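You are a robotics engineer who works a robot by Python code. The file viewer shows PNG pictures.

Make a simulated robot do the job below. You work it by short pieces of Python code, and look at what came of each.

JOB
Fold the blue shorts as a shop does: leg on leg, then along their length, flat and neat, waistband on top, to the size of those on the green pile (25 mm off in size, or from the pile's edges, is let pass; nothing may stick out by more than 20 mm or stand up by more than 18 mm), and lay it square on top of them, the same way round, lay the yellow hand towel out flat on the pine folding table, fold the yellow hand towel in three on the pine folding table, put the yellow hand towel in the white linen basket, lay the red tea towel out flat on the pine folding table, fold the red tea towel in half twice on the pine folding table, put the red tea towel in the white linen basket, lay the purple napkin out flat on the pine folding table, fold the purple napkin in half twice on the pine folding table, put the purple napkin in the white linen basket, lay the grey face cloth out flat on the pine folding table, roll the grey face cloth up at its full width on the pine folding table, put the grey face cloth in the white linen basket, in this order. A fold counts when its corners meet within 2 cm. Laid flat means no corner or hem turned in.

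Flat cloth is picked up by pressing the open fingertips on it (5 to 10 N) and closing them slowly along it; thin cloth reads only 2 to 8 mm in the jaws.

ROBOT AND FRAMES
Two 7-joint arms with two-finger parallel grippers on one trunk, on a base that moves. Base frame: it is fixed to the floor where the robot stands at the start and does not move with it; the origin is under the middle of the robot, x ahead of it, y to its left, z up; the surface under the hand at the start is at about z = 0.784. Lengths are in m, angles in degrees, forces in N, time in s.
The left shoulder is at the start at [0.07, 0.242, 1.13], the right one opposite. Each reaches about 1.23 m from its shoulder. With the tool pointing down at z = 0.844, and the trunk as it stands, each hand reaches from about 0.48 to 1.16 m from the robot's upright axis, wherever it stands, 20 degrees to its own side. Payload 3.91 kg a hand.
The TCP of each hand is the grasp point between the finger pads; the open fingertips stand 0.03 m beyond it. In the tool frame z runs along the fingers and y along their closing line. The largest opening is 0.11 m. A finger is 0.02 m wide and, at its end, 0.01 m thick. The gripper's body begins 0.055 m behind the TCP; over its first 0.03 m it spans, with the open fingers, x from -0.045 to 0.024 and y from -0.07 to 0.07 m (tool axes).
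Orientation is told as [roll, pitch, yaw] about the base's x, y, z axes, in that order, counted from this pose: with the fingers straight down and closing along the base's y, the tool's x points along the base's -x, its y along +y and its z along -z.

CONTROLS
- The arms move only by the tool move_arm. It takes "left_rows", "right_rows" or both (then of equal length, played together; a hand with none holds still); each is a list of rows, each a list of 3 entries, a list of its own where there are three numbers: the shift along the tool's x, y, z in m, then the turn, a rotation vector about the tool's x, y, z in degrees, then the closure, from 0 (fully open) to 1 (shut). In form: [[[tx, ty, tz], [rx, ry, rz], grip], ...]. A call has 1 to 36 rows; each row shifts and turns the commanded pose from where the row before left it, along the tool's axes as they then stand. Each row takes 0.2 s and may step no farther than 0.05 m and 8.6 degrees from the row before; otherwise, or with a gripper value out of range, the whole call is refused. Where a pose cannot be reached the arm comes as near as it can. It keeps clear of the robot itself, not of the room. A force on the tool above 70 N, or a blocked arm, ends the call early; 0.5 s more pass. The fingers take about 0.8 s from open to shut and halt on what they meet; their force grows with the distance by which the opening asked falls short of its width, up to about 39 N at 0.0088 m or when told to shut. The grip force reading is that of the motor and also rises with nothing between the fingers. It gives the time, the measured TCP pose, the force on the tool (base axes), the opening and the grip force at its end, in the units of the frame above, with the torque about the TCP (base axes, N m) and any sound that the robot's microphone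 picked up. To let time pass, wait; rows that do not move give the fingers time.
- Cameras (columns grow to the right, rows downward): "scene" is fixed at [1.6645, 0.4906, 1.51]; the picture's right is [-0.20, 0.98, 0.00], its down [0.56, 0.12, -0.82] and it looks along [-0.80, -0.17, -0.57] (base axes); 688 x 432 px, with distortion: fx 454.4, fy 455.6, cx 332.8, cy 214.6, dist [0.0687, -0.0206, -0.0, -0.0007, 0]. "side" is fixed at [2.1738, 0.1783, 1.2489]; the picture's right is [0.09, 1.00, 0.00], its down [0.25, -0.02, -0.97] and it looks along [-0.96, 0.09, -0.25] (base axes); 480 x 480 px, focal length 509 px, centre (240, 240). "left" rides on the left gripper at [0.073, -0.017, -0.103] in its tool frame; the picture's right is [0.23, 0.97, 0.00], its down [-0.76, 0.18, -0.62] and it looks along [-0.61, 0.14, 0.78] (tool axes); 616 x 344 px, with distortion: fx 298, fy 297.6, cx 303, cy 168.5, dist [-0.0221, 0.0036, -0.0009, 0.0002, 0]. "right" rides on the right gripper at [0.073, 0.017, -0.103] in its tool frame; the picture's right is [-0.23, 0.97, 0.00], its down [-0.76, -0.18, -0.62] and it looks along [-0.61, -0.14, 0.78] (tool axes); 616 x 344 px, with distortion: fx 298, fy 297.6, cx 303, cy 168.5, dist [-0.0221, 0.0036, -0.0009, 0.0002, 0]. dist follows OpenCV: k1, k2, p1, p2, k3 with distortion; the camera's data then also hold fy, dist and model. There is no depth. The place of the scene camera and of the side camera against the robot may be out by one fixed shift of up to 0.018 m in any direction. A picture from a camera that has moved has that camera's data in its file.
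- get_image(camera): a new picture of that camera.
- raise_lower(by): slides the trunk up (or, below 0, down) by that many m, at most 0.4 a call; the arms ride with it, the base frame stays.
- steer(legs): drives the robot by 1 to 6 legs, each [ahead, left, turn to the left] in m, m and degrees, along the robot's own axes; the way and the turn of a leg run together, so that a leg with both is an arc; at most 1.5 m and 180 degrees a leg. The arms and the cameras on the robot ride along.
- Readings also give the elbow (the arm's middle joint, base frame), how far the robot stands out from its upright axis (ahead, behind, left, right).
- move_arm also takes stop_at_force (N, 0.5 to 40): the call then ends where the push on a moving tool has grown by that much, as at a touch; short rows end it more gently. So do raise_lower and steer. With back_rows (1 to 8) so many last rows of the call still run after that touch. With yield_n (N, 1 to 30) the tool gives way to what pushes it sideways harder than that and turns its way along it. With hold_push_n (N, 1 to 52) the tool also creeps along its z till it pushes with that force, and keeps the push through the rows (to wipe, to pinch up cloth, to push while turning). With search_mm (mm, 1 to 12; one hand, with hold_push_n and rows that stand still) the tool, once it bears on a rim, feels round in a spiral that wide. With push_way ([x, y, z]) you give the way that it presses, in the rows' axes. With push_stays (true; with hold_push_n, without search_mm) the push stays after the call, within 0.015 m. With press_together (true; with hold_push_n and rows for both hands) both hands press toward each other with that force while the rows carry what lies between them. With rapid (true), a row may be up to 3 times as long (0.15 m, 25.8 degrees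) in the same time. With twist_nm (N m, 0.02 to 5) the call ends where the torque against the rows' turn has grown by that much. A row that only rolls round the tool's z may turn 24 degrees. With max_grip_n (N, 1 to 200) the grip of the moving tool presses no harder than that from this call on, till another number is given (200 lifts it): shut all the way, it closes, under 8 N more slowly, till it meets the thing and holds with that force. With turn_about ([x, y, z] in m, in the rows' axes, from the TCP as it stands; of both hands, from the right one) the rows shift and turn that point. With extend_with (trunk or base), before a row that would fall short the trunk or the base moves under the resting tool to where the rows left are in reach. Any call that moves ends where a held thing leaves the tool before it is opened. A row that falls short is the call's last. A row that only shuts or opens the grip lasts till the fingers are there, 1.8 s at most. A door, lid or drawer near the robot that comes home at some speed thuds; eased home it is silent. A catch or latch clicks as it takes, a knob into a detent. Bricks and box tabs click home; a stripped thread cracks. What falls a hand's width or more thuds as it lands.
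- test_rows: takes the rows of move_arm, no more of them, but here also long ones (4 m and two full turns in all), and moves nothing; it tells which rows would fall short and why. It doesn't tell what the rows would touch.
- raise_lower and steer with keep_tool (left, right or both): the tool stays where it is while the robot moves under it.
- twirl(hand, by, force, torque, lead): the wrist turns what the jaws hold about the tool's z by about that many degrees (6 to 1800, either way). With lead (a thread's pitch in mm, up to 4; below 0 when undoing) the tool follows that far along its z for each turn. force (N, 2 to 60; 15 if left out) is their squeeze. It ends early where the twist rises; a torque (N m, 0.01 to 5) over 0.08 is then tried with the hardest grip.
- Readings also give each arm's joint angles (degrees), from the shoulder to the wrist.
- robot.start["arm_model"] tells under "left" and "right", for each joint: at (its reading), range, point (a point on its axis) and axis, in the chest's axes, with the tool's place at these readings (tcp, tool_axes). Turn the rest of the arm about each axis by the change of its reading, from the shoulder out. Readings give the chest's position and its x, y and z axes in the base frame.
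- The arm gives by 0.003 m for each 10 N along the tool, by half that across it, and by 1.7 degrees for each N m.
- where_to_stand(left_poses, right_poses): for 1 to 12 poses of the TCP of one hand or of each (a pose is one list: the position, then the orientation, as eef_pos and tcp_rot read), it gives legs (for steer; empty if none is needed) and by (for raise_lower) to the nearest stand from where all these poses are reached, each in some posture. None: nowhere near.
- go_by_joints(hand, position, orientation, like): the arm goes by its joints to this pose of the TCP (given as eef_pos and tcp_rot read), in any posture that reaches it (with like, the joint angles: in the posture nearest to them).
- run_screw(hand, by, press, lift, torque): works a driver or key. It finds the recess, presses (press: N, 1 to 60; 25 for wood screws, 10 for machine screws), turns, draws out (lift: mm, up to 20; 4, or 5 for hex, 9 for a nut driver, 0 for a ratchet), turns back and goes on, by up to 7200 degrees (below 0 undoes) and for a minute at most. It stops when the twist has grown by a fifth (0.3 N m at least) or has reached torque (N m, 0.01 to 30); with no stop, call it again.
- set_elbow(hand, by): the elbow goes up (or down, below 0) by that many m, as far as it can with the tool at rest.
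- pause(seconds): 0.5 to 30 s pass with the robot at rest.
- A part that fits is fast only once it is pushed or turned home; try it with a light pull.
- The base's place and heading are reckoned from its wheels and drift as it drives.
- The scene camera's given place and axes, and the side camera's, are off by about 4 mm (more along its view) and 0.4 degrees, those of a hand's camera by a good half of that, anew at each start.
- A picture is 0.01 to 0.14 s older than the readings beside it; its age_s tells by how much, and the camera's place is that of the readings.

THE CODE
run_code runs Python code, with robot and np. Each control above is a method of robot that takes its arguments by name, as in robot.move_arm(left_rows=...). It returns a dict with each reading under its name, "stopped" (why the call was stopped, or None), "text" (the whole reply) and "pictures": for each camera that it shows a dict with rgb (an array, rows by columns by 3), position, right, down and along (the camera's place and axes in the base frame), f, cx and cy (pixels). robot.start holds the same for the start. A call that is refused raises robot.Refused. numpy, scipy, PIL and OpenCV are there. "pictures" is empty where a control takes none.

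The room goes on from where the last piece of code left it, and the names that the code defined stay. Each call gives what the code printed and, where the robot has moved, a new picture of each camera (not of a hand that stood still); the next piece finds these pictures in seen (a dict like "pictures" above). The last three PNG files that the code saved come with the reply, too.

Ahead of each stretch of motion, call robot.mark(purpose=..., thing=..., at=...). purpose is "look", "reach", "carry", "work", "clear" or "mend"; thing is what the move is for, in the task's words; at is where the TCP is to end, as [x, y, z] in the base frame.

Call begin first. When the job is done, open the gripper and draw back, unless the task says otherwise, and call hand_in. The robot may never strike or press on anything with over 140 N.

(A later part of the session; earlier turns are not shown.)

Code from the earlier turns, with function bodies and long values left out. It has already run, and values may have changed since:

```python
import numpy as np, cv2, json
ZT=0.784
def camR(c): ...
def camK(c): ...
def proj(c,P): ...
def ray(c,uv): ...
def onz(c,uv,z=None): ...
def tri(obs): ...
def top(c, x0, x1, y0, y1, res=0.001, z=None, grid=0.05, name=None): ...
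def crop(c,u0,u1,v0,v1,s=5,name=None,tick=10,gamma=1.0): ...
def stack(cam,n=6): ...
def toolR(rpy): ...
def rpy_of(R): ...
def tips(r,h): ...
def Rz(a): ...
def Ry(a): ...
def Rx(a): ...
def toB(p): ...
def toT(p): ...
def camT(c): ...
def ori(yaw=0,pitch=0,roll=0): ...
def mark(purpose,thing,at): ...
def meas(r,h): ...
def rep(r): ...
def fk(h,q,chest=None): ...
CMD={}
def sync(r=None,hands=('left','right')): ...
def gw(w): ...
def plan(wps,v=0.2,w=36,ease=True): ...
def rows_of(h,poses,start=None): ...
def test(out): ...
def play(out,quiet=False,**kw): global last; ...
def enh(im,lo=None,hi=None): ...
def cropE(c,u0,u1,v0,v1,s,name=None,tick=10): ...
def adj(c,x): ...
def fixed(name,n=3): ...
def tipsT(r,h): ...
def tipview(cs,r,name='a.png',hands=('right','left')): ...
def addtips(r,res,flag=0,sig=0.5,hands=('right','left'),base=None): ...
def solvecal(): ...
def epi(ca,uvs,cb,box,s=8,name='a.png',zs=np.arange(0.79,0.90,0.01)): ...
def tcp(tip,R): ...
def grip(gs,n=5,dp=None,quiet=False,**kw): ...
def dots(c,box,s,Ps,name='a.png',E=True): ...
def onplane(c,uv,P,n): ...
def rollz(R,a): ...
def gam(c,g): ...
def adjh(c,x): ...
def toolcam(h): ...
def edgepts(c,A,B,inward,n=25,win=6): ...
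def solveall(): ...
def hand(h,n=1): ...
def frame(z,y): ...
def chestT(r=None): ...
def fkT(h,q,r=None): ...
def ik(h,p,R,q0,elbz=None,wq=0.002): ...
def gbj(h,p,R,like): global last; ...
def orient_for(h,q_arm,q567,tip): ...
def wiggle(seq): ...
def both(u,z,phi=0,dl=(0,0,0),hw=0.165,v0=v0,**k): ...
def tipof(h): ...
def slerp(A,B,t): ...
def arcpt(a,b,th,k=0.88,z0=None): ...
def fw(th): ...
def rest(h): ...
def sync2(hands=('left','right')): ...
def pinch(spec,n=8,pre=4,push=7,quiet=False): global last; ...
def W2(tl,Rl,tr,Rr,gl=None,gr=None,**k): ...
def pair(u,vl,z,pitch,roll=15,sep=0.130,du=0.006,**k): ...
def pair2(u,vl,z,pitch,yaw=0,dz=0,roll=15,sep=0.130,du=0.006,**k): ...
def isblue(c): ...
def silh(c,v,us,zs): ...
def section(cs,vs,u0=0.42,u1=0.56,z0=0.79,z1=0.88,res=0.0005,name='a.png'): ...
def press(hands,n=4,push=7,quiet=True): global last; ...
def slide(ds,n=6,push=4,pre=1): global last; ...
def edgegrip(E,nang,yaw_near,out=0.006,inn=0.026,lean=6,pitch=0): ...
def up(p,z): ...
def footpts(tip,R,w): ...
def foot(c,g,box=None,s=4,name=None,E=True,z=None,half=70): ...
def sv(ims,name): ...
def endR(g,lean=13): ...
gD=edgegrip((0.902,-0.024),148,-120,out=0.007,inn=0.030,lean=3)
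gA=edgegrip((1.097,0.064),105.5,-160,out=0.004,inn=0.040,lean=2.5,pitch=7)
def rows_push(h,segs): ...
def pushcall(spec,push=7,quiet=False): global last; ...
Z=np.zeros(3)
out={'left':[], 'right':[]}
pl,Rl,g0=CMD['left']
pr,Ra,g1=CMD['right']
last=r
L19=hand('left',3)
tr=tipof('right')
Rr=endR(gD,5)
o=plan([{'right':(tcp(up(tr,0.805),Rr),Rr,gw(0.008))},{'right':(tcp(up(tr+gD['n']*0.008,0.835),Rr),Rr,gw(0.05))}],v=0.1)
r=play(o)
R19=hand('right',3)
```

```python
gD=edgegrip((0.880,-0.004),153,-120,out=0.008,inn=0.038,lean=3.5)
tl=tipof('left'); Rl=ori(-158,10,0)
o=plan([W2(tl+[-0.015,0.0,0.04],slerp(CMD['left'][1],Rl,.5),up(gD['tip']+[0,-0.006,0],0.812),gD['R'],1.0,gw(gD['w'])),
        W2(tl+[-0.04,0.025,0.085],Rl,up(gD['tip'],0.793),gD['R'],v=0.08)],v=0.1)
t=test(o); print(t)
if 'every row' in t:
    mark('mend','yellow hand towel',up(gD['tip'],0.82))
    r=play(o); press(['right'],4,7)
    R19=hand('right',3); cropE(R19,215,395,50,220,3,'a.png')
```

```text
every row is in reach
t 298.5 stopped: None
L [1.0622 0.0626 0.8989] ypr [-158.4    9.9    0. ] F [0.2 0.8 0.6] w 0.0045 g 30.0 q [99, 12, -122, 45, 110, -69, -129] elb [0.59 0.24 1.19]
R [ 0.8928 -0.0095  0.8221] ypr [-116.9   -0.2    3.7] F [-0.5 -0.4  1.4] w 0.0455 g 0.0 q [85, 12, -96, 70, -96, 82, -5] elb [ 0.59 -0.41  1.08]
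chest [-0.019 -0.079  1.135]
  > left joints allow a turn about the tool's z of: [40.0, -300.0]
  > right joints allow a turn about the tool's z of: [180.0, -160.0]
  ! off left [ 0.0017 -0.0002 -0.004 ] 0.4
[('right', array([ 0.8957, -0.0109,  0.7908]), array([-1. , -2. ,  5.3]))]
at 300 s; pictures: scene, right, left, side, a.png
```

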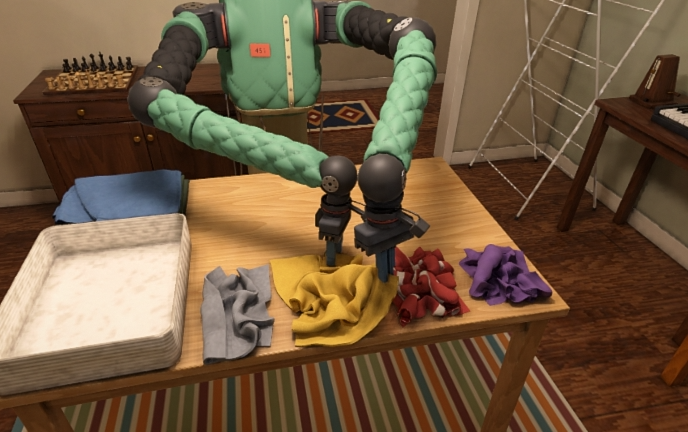

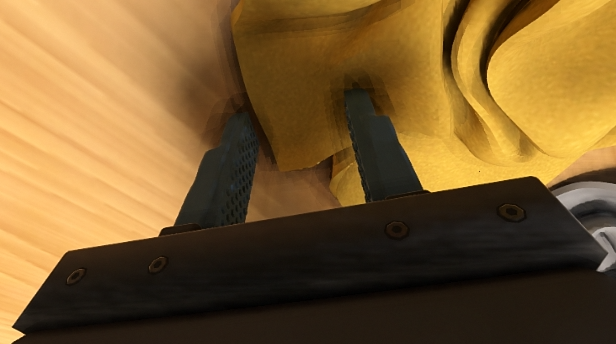

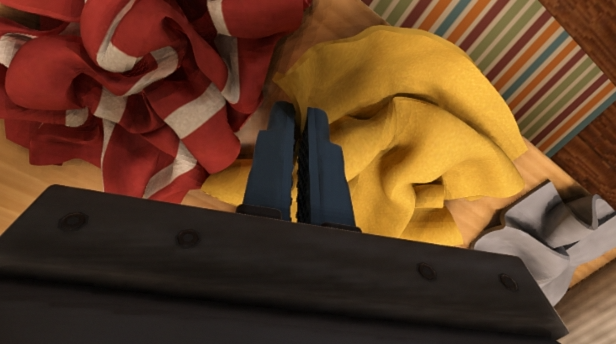

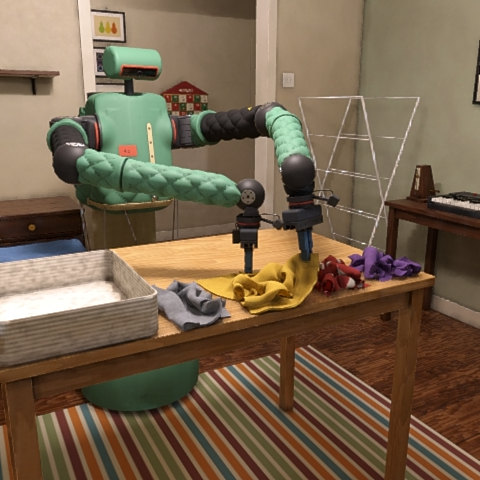

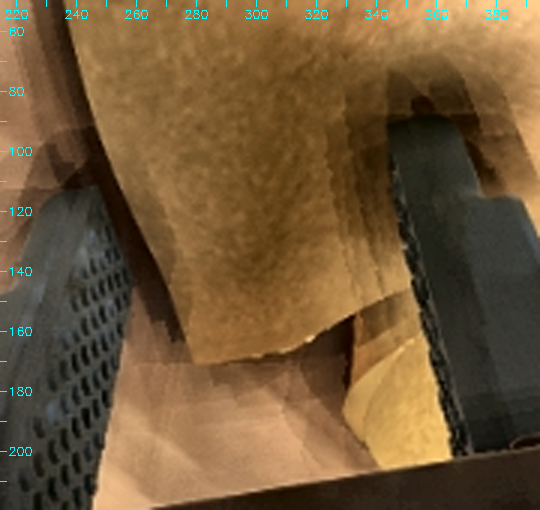

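```python
def pivot_pinch(h,g,lean0,lean1,npre=3,n=9,keep=0.85):
    """poses closing with the inner finger (almost) still; lean goes to lean0 first, then to lean1"""
    p,R,g0=CMD[h]; w0=0.11*(1-g0); t0=tipof(h)
    ny=lambda R: R[:,1]*np.sign(R[:,1]@g['n'])
    inner=t0-ny(R)*w0/2; L=[]
    Ra=endR(g,lean0); Rb=endR(g,lean1)
    for i in range(npre):
        Ri=slerp(R,Ra,(i+1)/npre); L.append((tcp(inner+ny(Ri)*w0/2,Ri),Ri,g0))
    for i in range(n):
        s=(i+1)/n; Ri=slerp(Ra,Rb,s); w=w0*(1-s)
        L.append((tcp(inner+ny(Ri)*(w0/2-keep*(w0-w)/2),Ri),Ri,1.0 if i==n-1 else gw(w)))
    return L+[L[-1]]*2
def playpush(out,push=7,quiet=False):
    global last
    r=robot.move_arm(**{h+'_rows':rows_of(h,out[h]) for h in out},hold_push_n=push); last=r
    for h in out: CMD[h][2]=out[h][-1][2]
    sync(r,list(out))
    if not quiet: rep(r)
    for h in out: print(h,'tip',tipof(h).round(4))
    return r
CMD['right'][2]=gw(0.046)
r=playpush({'right':pivot_pinch('right',gD,8,12)},7)
R19=hand('right',3); cropE(R19,215,395,50,220,3,'a.png')
```

```text
t 302.5 stopped: None
L [1.0621 0.0626 0.8991] ypr [-158.4    9.9    0. ] F [-0.3 -0.1  0. ] w 0.0045 g 30.4 q [98, 12, -122, 45, 110, -69, -129] elb [0.59 0.24 1.19]
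R [ 0.9061 -0.0162  0.8184] ypr [-116.6    0.4   11.6] F [-2.5  0.4  5.8] w 0.0066 g 8.2 q [86, 12, -98, 71, -102, 79, -2] elb [ 0.59 -0.4   1.09]
chest [-0.02  -0.078  1.134]
  > right joints allow a turn about the tool's z of: [180.0, -170.0]
right tip [ 0.9116 -0.0187  0.789 ]
at 303 s; pictures: scene, right, side, a.png
```

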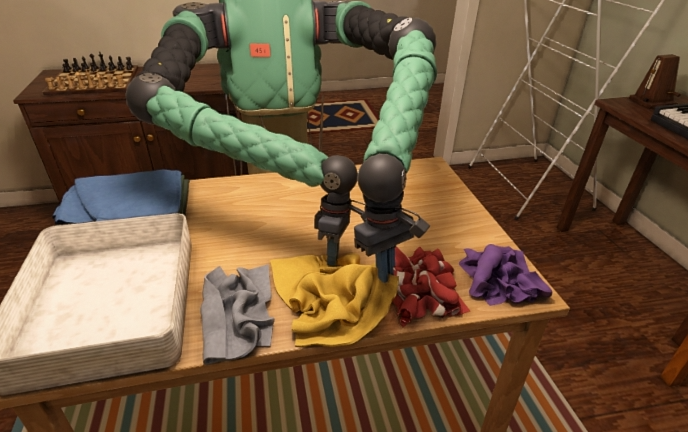

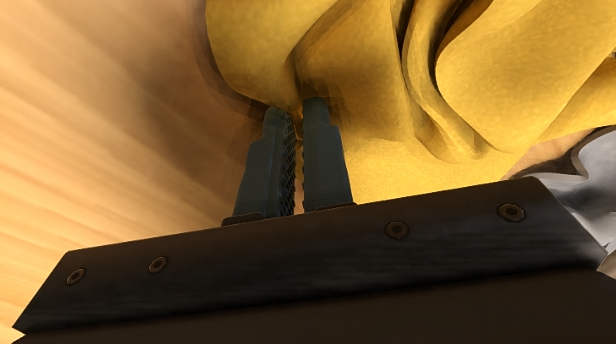

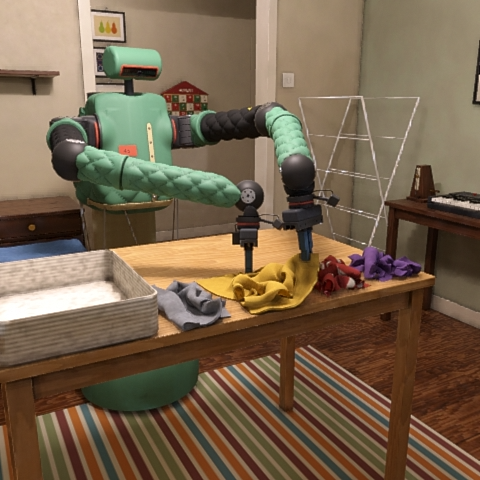

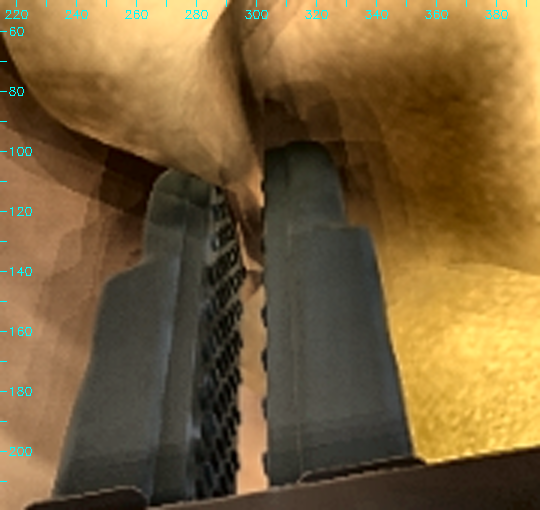

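```python
tr=tipof('right'); Rr=endR(gD,4)
mark('carry','yellow hand towel',up(tr,0.87))
o=plan([{'right':(tcp(up(tr,0.793),CMD['right'][1]),None,1.0),'n':3},{'right':(tcp(up(tr+[-0.01,-0.015,0],0.835),Rr),Rr,1.0)}],v=0.08)
r=play(o); sync2()
R19=hand('right',3); cropE(R19,215,395,30,200,3,'a.png')
```

```text
t 304.4 stopped: None
L [1.0624 0.0628 0.8987] ypr [-158.4    9.9    0. ] F [-0.1  0.6 -0.1] w 0.0045 g 29.9 q [99, 12, -122, 45, 110, -69, -129] elb [0.58 0.25 1.19]
R [ 0.8995 -0.0326  0.8624] ypr [-117.2   -0.4    4.1] F [ 0.2 -0.8  0. ] w 0.0057 g 4.6 q [87, 14, -95, 71, -95, 84, -6] elb [ 0.59 -0.42  1.1 ]
chest [-0.018 -0.077  1.134]
  > right joints allow a turn about the tool's z of: [180.0, -160.0]
  ! off right [-0.0002  0.0001 -0.0025] 0.5
at 304 s; pictures: scene, right, side, a.png
```

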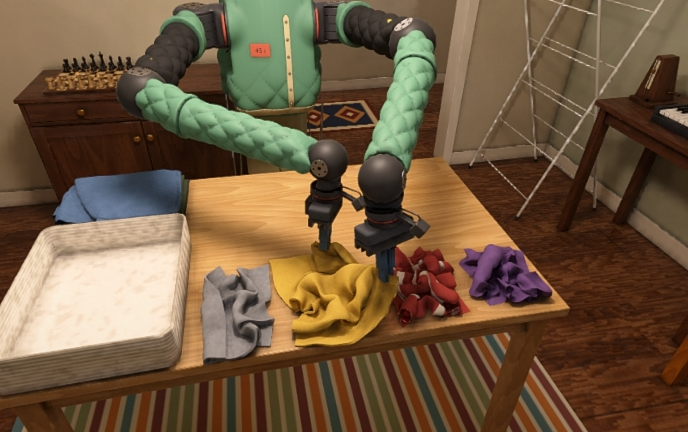

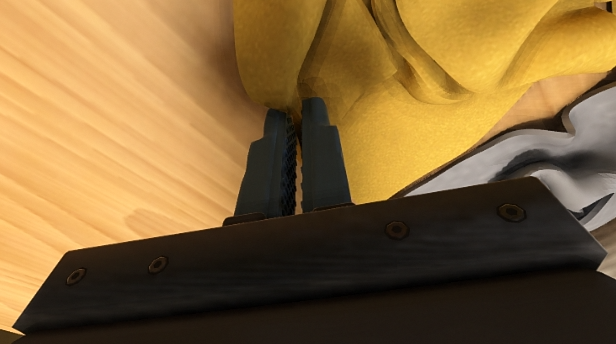

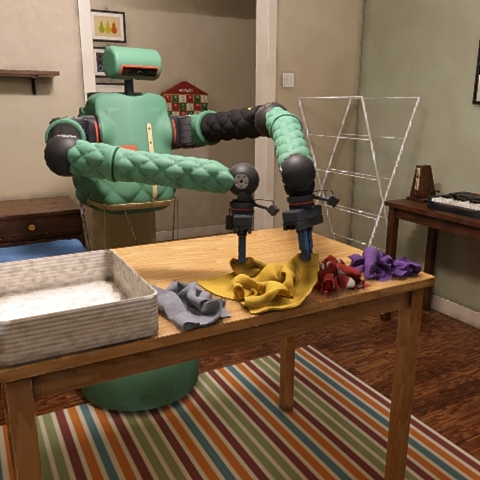

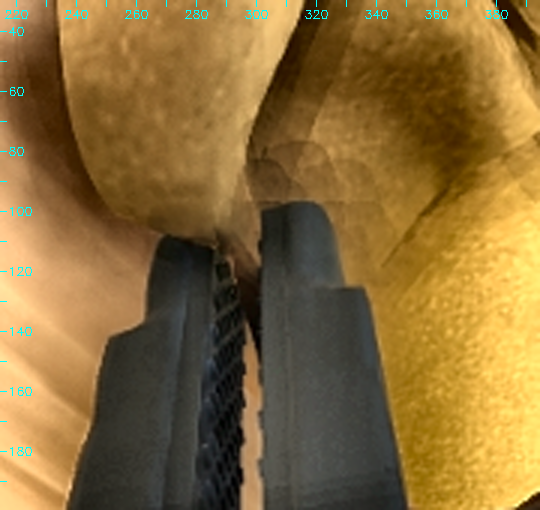

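```python
r=robot.move_arm(right_rows=[[[0,0,0],[0,0,0],1.0]]*3,max_grip_n=35); last=r; rep(r)
```

```text
t 305.1 stopped: None
L [1.0623 0.0626 0.8989] ypr [-158.4    9.9    0. ] F [-0.3  1.6  0.1] w 0.0045 g 30.4 q [99, 12, -122, 45, 110, -69, -129] elb [0.58 0.25 1.19]
R [ 0.8996 -0.0327  0.8625] ypr [-117.2   -0.4    4.2] F [-0.3 -1.  -0.4] w 0.004 g 33.7 q [87, 14, -95, 71, -95, 84, -6] elb [ 0.59 -0.42  1.1 ]
chest [-0.018 -0.078  1.134]
  > right joints allow a turn about the tool's z of: [180.0, -160.0]
at 305 s; pictures: scene, side
```

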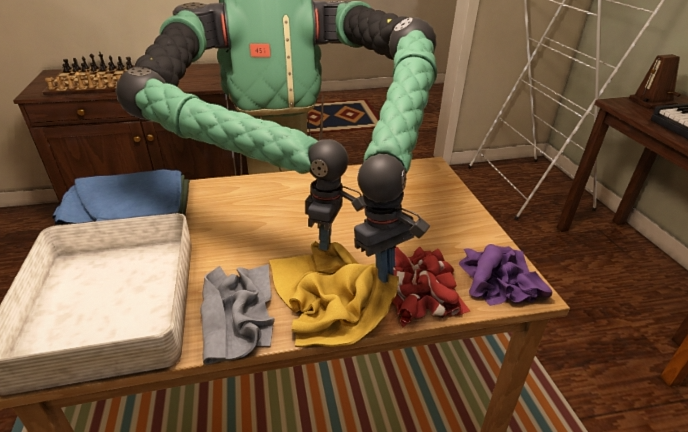

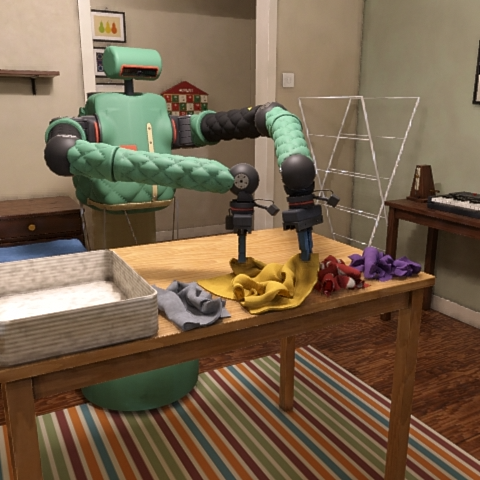

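```python
o=plan([W2((0.99,0.07,1.00),ori(-135,10,0),(0.85,-0.11,0.99),ori(-105,0,0)),
        W2((0.86,0.11,1.13),ori(-105,3,-5),(0.79,-0.18,1.13),ori(-95,0,-5)),
        W2((0.70,0.19,1.18),ori(-90,8,-5),(0.70,-0.18,1.18),ori(-90,-8,-5))],v=0.2)
print([ (ori(-90,8,-5)[:,2]).round(2), ori(-90,-8,0)[:,2].round(2)])
t=test(o); print(t)
if 'every row' in t:
    mark('carry','yellow hand towel',(0.70,0.19,1.21))
    r=play(o)
```

```text
[array([-0.09,  0.14, -0.99]), array([ 0.  , -0.14, -0.99])]
every row is in reach
t 309.3 stopped: None
L [0.7015 0.1843 1.2133] ypr [-89.9   7.9  -5.2] F [ 0.3 -0.  -0.6] w 0.0045 g 31.0 q [138, 41, -126, 101, 122, -93, -43] elb [0.36 0.5  1.44]
R [ 0.7018 -0.1752  1.2111] ypr [-90.2  -7.9  -5.2] F [-0.   0.2 -0.1] w 0.0038 g 32.9 q [118, 33, -100, 98, -64, 102, -25] elb [ 0.48 -0.58  1.36]
chest [-0.02  -0.078  1.134]
  > left joints allow a turn about the tool's z of: [130.0, -220.0]
  > right joints allow a turn about the tool's z of: [220.0, -150.0]
  ! off left [-0.0011 -0.0016  0.0037] 0.3
at 310 s; pictures: scene, right, left, side
```

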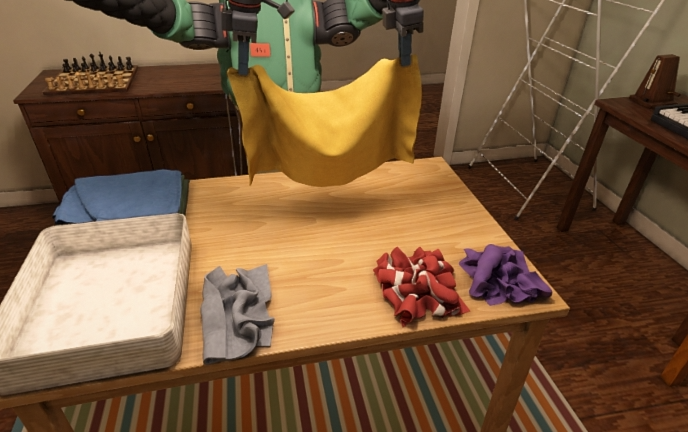

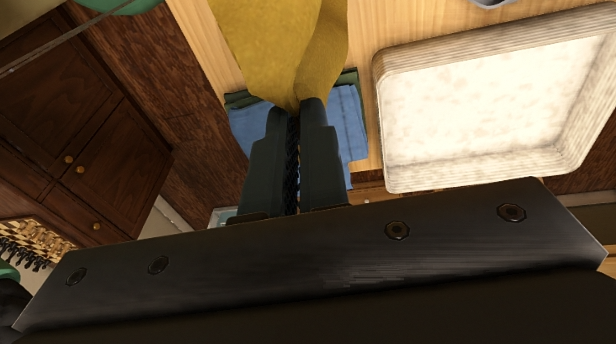

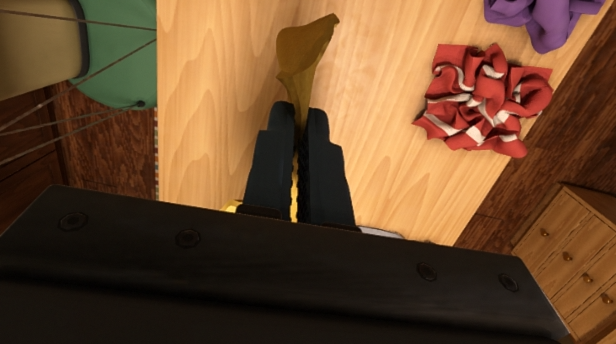

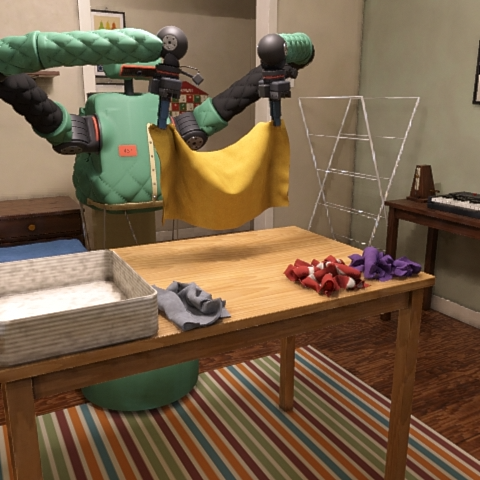

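```python
sync2(); S20=fixed('scene',3); D20=fixed('side',3)
def front(c,u,v0,v1,z0,z1,res=0.001,grid=0.05):
    vs=np.arange(v0,v1,res); zs=np.arange(z1,z0,-res); V,Zz=np.meshgrid(vs,zs)
    uv=np.nan_to_num(proj(c,np.stack([np.full_like(V,u),V,Zz],-1)).astype(np.float32),nan=-10)
    im=cv2.remap(np.ascontiguousarray(c['rgb']),uv[...,0],uv[...,1],cv2.INTER_CUBIC); ov=im.copy()
    for z in np.arange(np.ceil(z0/grid)*grid,z1,grid): r=int(round((z1-z)/res)); cv2.line(ov,(0,r),(im.shape[1],r),(0,255,255),1)
    for v in np.arange(np.ceil(v0/grid)*grid,v1,grid): q=int(round((v-v0)/res)); cv2.line(ov,(q,0),(q,im.shape[0]),(0,255,255),1)
    im=cv2.addWeighted(ov,0.3,im,0.7,0)
    for z in np.arange(np.ceil(z0/grid)*grid,z1,grid): r=int(round((z1-z)/res)); cv2.putText(im,'%.2f'%z,(2,r-2),0,0.38,(255,255,255),1)
    for v in np.arange(np.ceil(v0/grid)*grid,v1,grid): q=int(round((v-v0)/res)); cv2.putText(im,'%.2f'%v,(q-14,11),0,0.38,(255,255,255),1)
    return im
sv([front(S20,0.70,-0.26,0.28,0.8,1.24),front(D20,0.70,-0.26,0.28,0.8,1.24)],'a.png'); print(tipof('left'),tipof('right'))
```

```text
[0.69883761 0.18925511 1.18327675] [ 0.697682   -0.18013205  1.18128378]
at 315 s; pictures: a.png
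```

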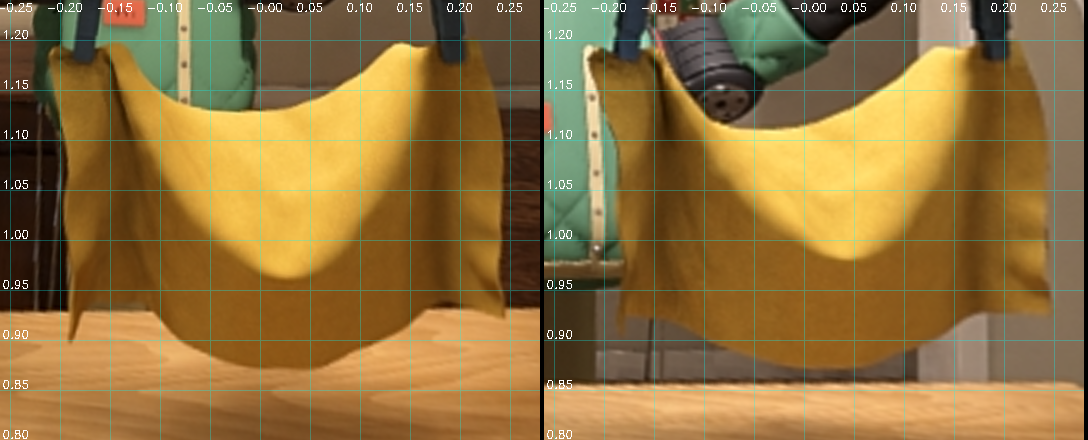

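```python
vc=0.08; hw=0.216
def both(u,z,roll,pit=6,vc=None,hw_=None,**k):
    vc=globals()['vc'] if vc is None else vc; h=hw if hw_ is None else hw_
    return W2((u,vc+h,z),ori(-90,-pit,roll),(u,vc-h,z),ori(-90,pit,roll),**k)
o=plan([both(0.50,1.13,-10,3,0.06,0.208),both(0.40,1.07,-15),both(0.395,1.0,-17)],v=0.2)
print(test(o))
sav={h:list(CMD[h]) for h in CMD}
o2=plan([both(0.50,1.13,-10,3,0.06,0.208),both(0.395,1.0,-17),both(0.49,0.89,-22),both(0.62,0.85,-28),both(0.81,0.80,-32),
  W2((0.55,-0.15,0.85),ori(0,0,3),(0.80,-0.15,0.85),ori(0,0,3)),W2((0.55,0.15,0.81),ori(0,0,-35),(0.80,0.15,0.81),ori(0,0,-35)),
  W2((0.55,0.31,0.80),ori(0,0,-3),(0.80,0.31,0.80),ori(0,0,-3)),W2((0.55,0.01,0.81),ori(0,0,35),(0.80,0.01,0.81),ori(0,0,35))],v=0.2)
print(len(o2['left']),test(o2))
```

```text
every row is in reach
90 every row is in reach
at 315 s; pictures: scene, side
```

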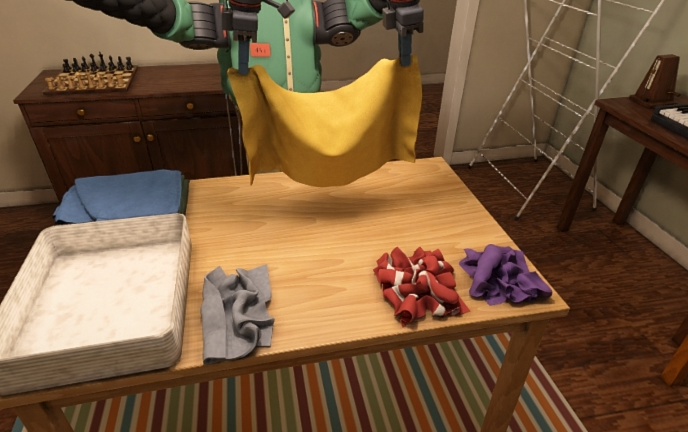

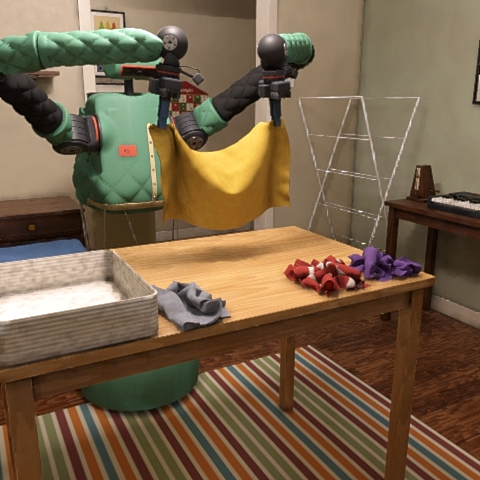

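```python
hw=0.212
o=plan([both(0.52,1.15,-10,3,0.05,0.203),both(0.41,1.08,-15),both(0.40,1.01,-17)],v=0.2)
mark('work','yellow hand towel',(0.41,vc+hw,1.04))
r=play(o); sync2(); S20=fixed('scene',2); D20=fixed('side',2)
sv([front(S20,0.40,-0.2,0.36,0.7,1.08),front(D20,0.40,-0.2,0.36,0.7,1.08)],'a.png'); print(tipof('left'),tipof('right'))
```

```text
t 318.4 stopped: None
L [0.4112 0.293  1.0341] ypr [-89.9  -5.9 -16.7] F [-0.7 -0.1 -0.4] w 0.0045 g 30.7 q [132, 81, -123, 137, 117, -96, -35] elb [0.15 0.69 1.19]
R [ 0.4121 -0.1366  1.037 ] ypr [-90.1   6.2 -16.8] F [ 0.1 -0.2 -0.7] w 0.0038 g 32.7 q [110, 42, -100, 136, -60, 76, -2] elb [ 0.46 -0.66  1.27]
chest [-0.024 -0.076  1.135]
  > left joints allow a turn about the tool's z of: [130.0, -210.0]
  > right joints allow a turn about the tool's z of: [220.0, -180.0]
  ! off left [ 0.0025 -0.002  -0.0044] 0.3
  ! off right [ 0.0034 -0.0016 -0.0015] 0.3
[0.40139498 0.28976099 1.00646398] [ 0.4029843  -0.13279436  1.00707175]
at 321 s; pictures: scene, right, left, side, a.png
```

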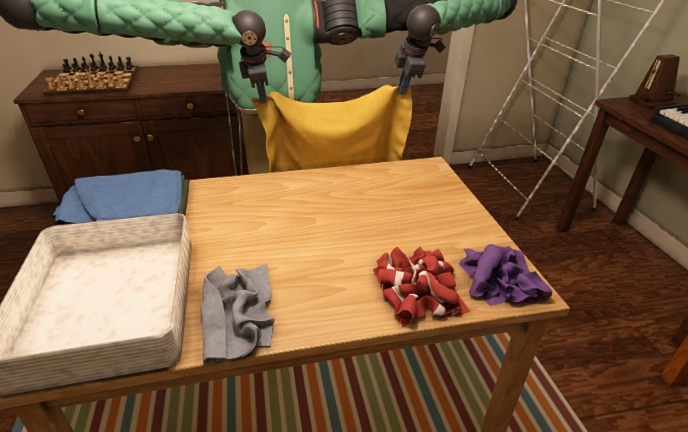

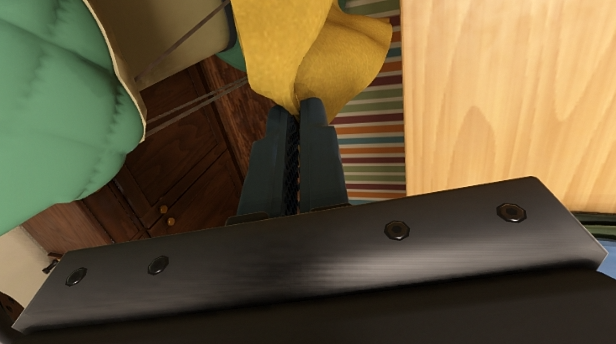

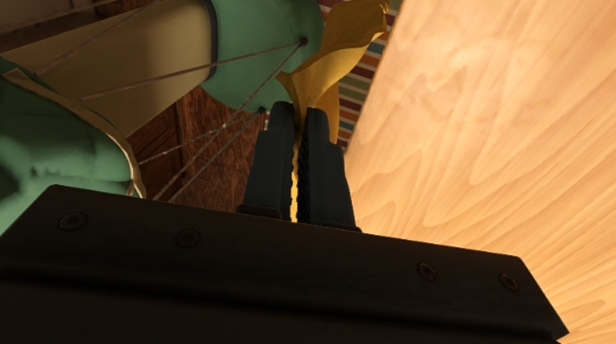

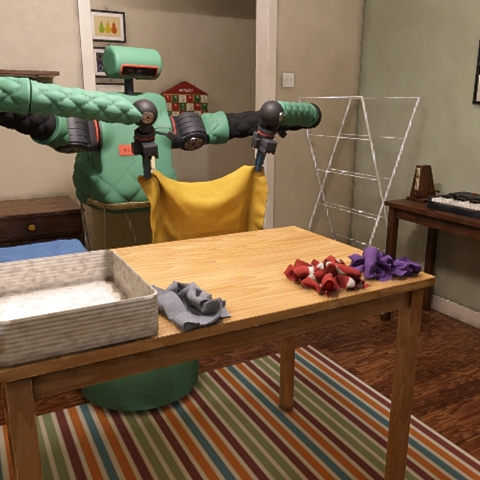

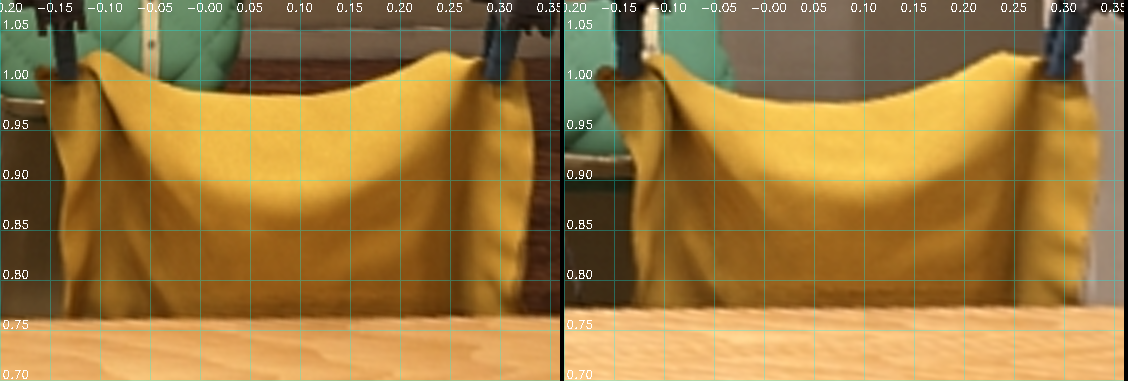

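```python
hw=0.2225
o=plan([W2((0.415,vc+hw,0.985),ori(-90,2,-18),(0.415,vc-hw,0.985),ori(-90,-10,-18))],v=0.1,w=25)
r=play(o); sync2(); S20=fixed('scene',2); D20=fixed('side',2)
sv([front(S20,0.415,-0.2,0.36,0.7,1.08),front(D20,0.415,-0.2,0.36,0.7,1.08)],'a.png'); print(tipof('left'),tipof('right'))
```

```text
t 325.1 stopped: None
L [0.4242 0.3024 1.013 ] ypr [-90.1   1.9 -18.1] F [ 0.1 -0.2  0.2] w 0.0045 g 30.4 q [129, 78, -124, 136, 112, -99, -33] elb [0.18 0.68 1.21]
R [ 0.4255 -0.1376  1.0143] ypr [-90.  -10.3 -17.9] F [-0.7  0.2 -1.1] w 0.0038 g 33.2 q [111, 34, -105, 132, -59, 86, 3] elb [ 0.49 -0.6   1.3 ]
chest [-0.024 -0.076  1.135]
  > left joints allow a turn about the tool's z of: [140.0, -200.0]
  > right joints allow a turn about the tool's z of: [210.0, -190.0]
[0.41448979 0.30377266 0.98584047] [ 0.41535693 -0.14219137  0.98623821]
at 326 s; pictures: scene, right, left, side, a.png
```

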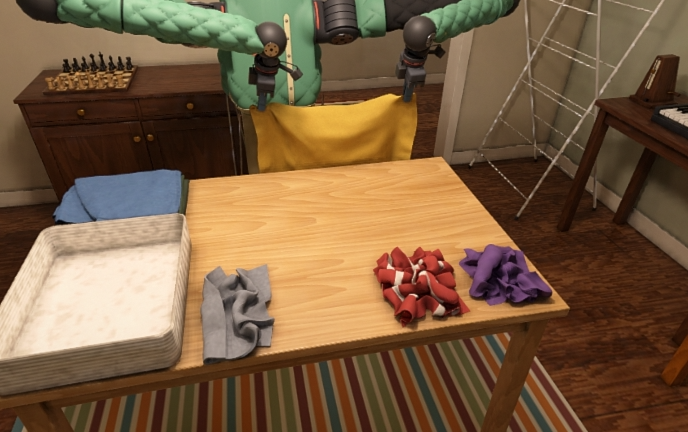

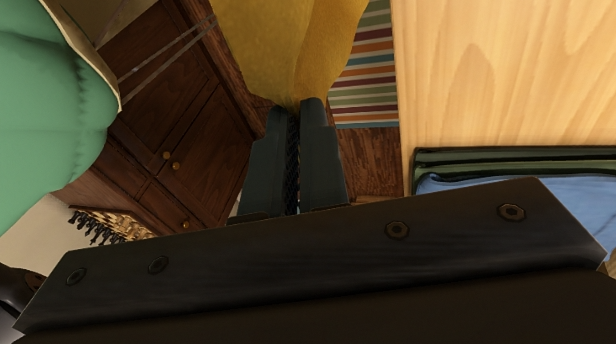

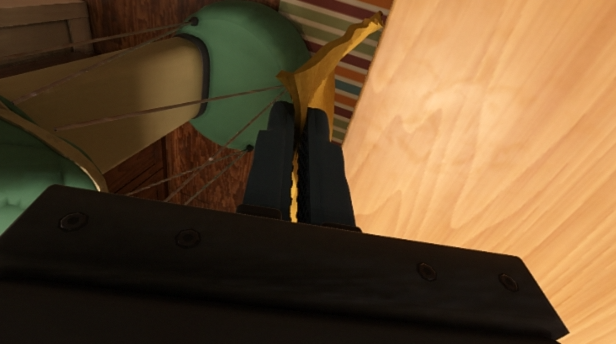

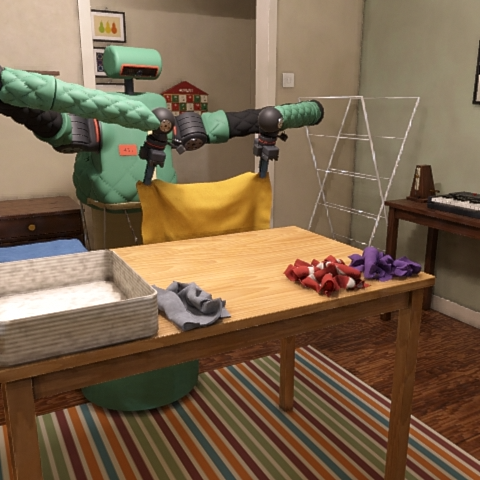

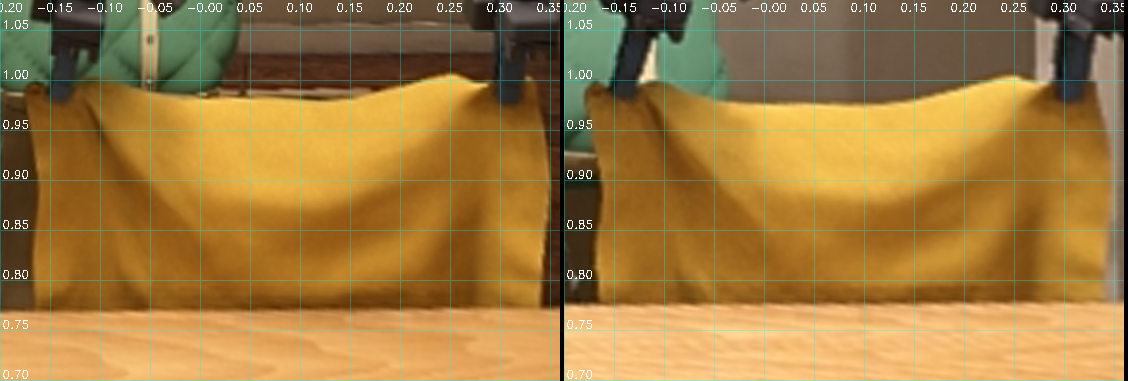

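```python
hw=0.225
def both(u,z,roll,pl=3,pr=-10,**k): return W2((u,vc+hw,z),ori(-90,pl,roll),(u,vc-hw,z),ori(-90,pr,roll),**k)
o=plan([both(0.49,0.90,-23),both(0.62,0.845,-30),both(0.74,0.82,-35),both(0.785,0.800,-36,v=0.07)],v=0.13)
mark('work','yellow hand towel',(0.80,vc+hw,0.825))
r=play(o); sync2(); S20=fixed('scene',2)
top(S20,0.42,0.9,-0.25,0.42,0.001,ZT+0.004,0.05,'a.png');
```

```text
t 331.6 stopped: None
L [0.8041 0.302  0.8222] ypr [-90.5   3.  -36.2] F [-1.1  0.4  0.1] w 0.0045 g 30.4 q [98, 38, -123, 72, 120, -99, -63] elb [0.5  0.48 1.17]
R [ 0.8005 -0.1403  0.8236] ypr [-89.7  -9.7 -35.9] F [-0.5 -0.2 -0.4] w 0.0038 g 32.4 q [91, 18, -111, 69, -60, 102, -39] elb [ 0.58 -0.45  1.13]
chest [-0.018 -0.075  1.134]
  > left joints allow a turn about the tool's z of: [110.0, -240.0]
  > right joints allow a turn about the tool's z of: [220.0, -140.0]
  ! off left [ 0.0014 -0.0017 -0.002 ] 0.5
at 332 s; pictures: scene, right, left, side, a.png
```

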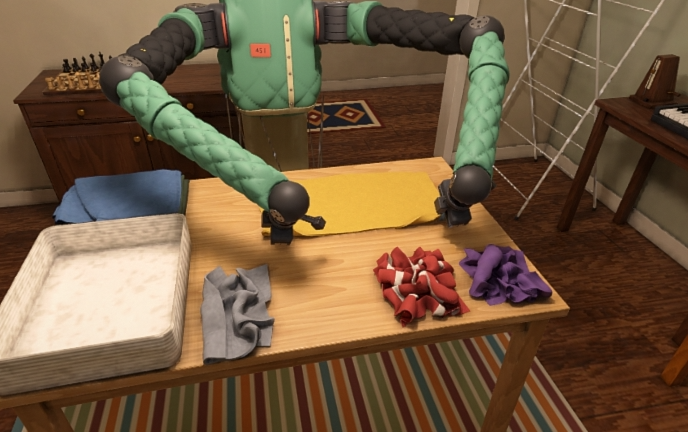

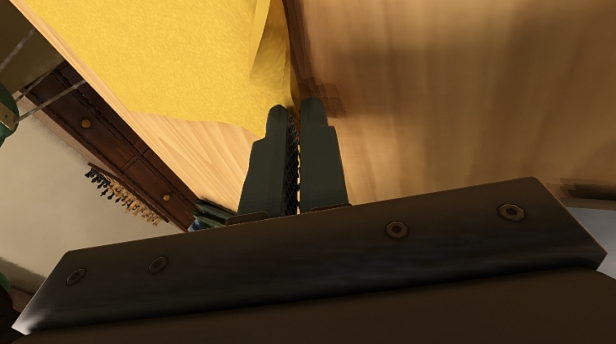

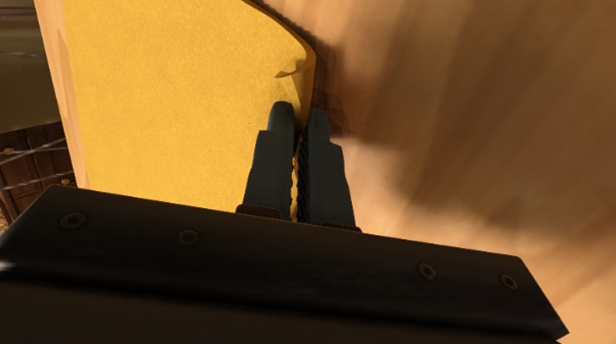

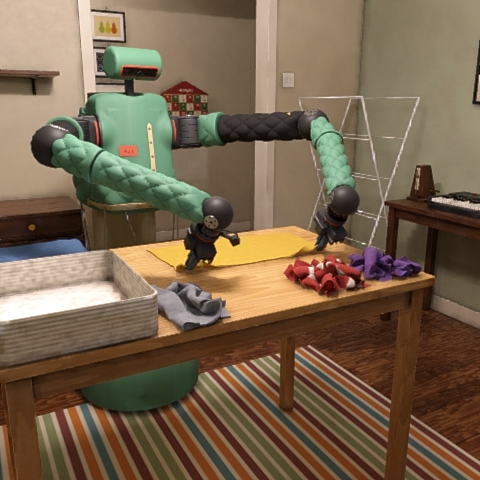

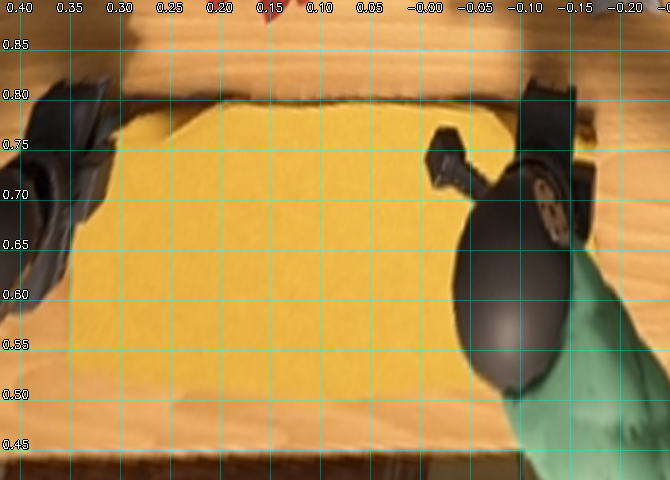

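```python
tl=tipof('left'); tr=tipof('right')
mark('clear','yellow hand towel',(0.79,0.30,0.84))
o=plan([W2(tl+[-0.004,0,0.007],ori(-90,3,-30),tr+[-0.004,0,0.006],ori(-90,-8,-30),gw(0.03),gw(0.03),n=3),
        W2(up(tl+[0.0,0,0],0.812),ori(-90,0,-12),up(tr+[0.0,0,0],0.812),ori(-90,0,-12),gw(0.055),gw(0.055),n=3)])
r=play(o); sync2()
L21=hand('left',2); R21=hand('right',2); S21=fixed('scene',2)
sv([cropE(L21,190,420,0,200,2.5 if 0 else 3),cropE(R21,190,420,0,200,3)],'a.png')
```

```text
t 334.3 stopped: None
L [0.7909 0.3043 0.8395] ypr [-89.9  -0.2 -11.8] F [ 0.1 -1.3 -0.8] w 0.0551 g 0.1 q [103, 48, -122, 88, 107, -78, -56] elb [0.43 0.55 1.2 ]
R [ 0.7903 -0.1427  0.8439] ypr [-90.5  -0.4 -12.1] F [-0.1 -0.9 -0.5] w 0.0551 g 0.0 q [96, 27, -110, 87, -73, 80, -34] elb [ 0.55 -0.53  1.17]
chest [-0.019 -0.075  1.136]
  > left joints allow a turn about the tool's z of: [110.0, -230.0]
  > right joints allow a turn about the tool's z of: [220.0, -140.0]
  ! off right [0.     0.0005 0.0026] 0.6
at 334 s; pictures: scene, right, left, side, a.png
```

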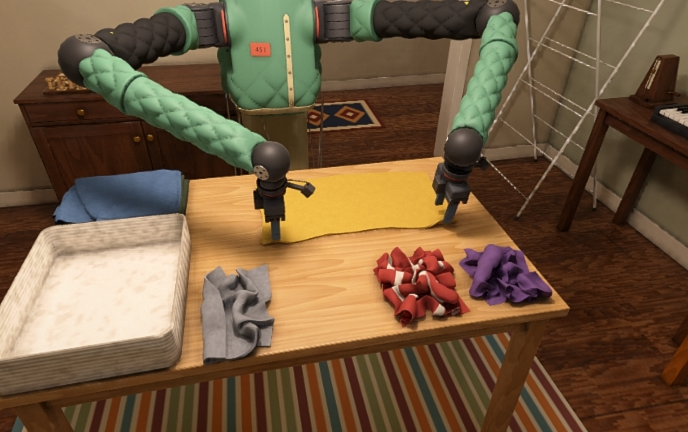

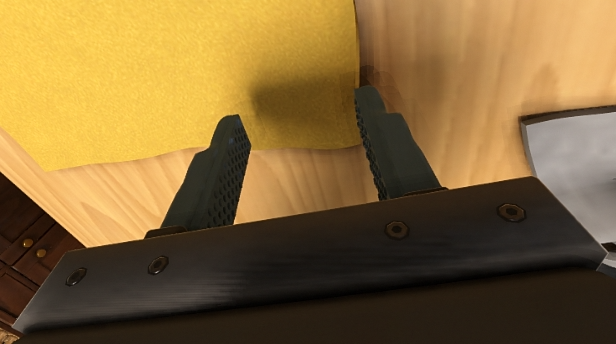

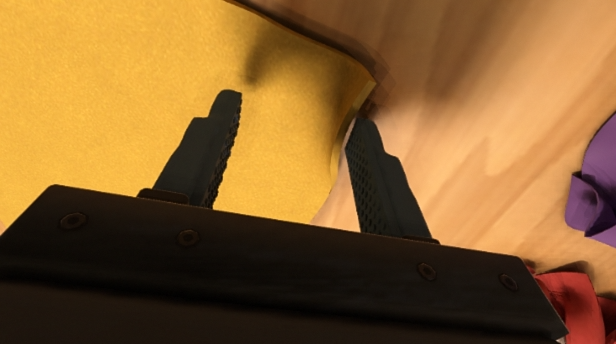

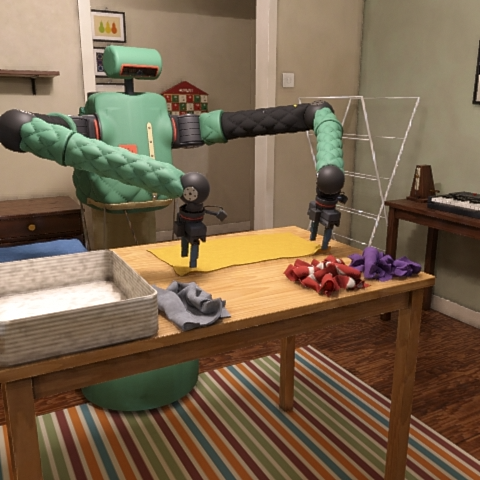

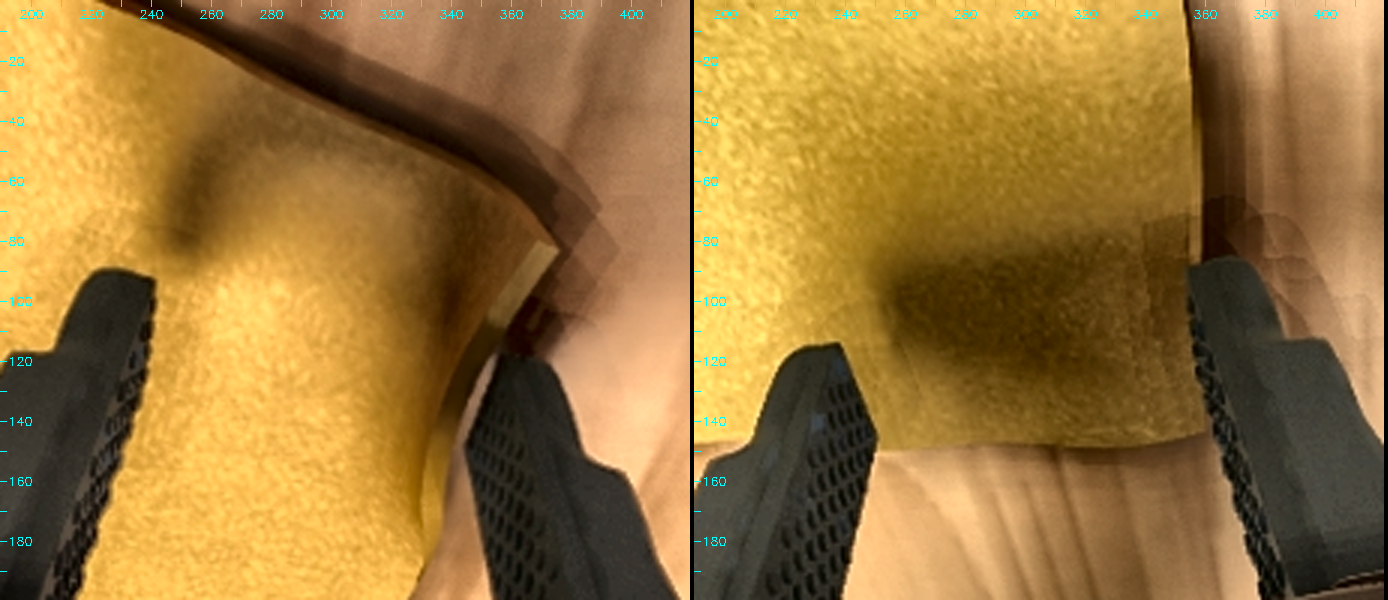

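```python
D21=fixed('side',3); S21=fixed('scene',3)
Ps=[onz(L21,[(375,82)],z) for z in (0.788,0.798,0.808,0.818)]
print(np.round(Ps,3))
sv([dots(S21,(425,480,195,245),10,Ps,None,False),dots(D21,(295,345,225,265),12,Ps,None,False)],'a.png')
```

```text
[[0.815 0.329 0.788]
 [0.814 0.333 0.798]
 [0.813 0.336 0.808]
 [0.812 0.339 0.818]]
at 334 s; pictures: a.png
```

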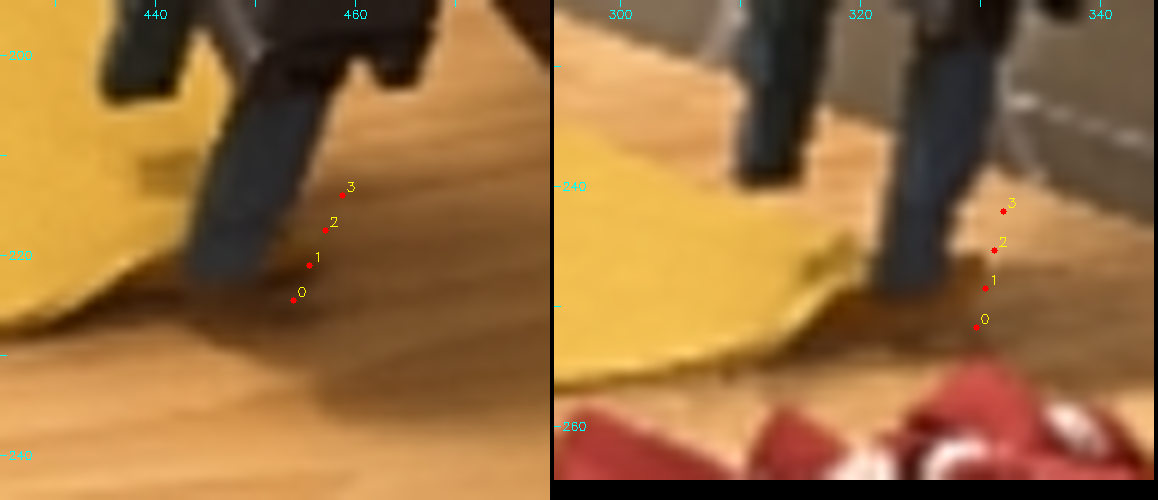

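```python
mark('work','yellow hand towel',(0.832,0.315,0.818))
o=plan([W2((0.808,0.312,0.808),ori(-90,0,0),(0.785,-0.145,0.85),ori(-60,0,-4),gw(0.055),gw(0.05)),
        W2((0.826,0.315,0.796),ori(-90,0,4),(0.782,-0.152,0.865),ori(-30,0,0)),
        W2((0.834,0.316,0.790),ori(-90,0,4),(0.78,-0.158,0.865),ori(0,0,2.5),None,gw(0.046))],v=0.1,w=41)
r=play(o,quiet=True); press(['left'],5,7)
o=plan([{'left':(tcp((0.835,0.316,0.81),ori(-90,0,4)),None,None)},{'left':(tcp((0.79,0.29,0.90),ori(-80,0,0)),ori(-80,0,0),gw(0.046))}],v=0.2)
mark('clear','yellow hand towel',(0.79,0.29,0.93))
r=play(o); sync2()
L21=hand('left',2); R21=hand('right',2); S21=fixed('scene',3); D21=fixed('side',3)
top(S21,0.42,0.9,-0.25,0.42,0.001,ZT+0.004,0.05,'a.png');
```

```text
! off right [ 0.0011 -0.0027  0.    ] 0.5
[('left', array([0.8357, 0.3163, 0.7891]), array([-1. ,  0.5,  5.8]))]
t 340.5 stopped: None
L [0.7908 0.289  0.928 ] ypr [-79.9   0.    0.5] F [-0.1  0.1  0. ] w 0.0464 g 0.0 q [110, 52, -121, 96, 101, -74, -40] elb [0.4  0.57 1.24]
R [ 0.78   -0.1623  0.8956] ypr [0.4 0.1 2.4] F [0.5 0.2 0.6] w 0.0461 g 0.0 q [97, 33, -106, 96, -84, 76, -118] elb [ 0.53 -0.58  1.18]
chest [-0.02  -0.077  1.136]
  > left joints allow a turn about the tool's z of: [130.0, -210.0]
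at 340 s; pictures: scene, right, left, side, a.png
```

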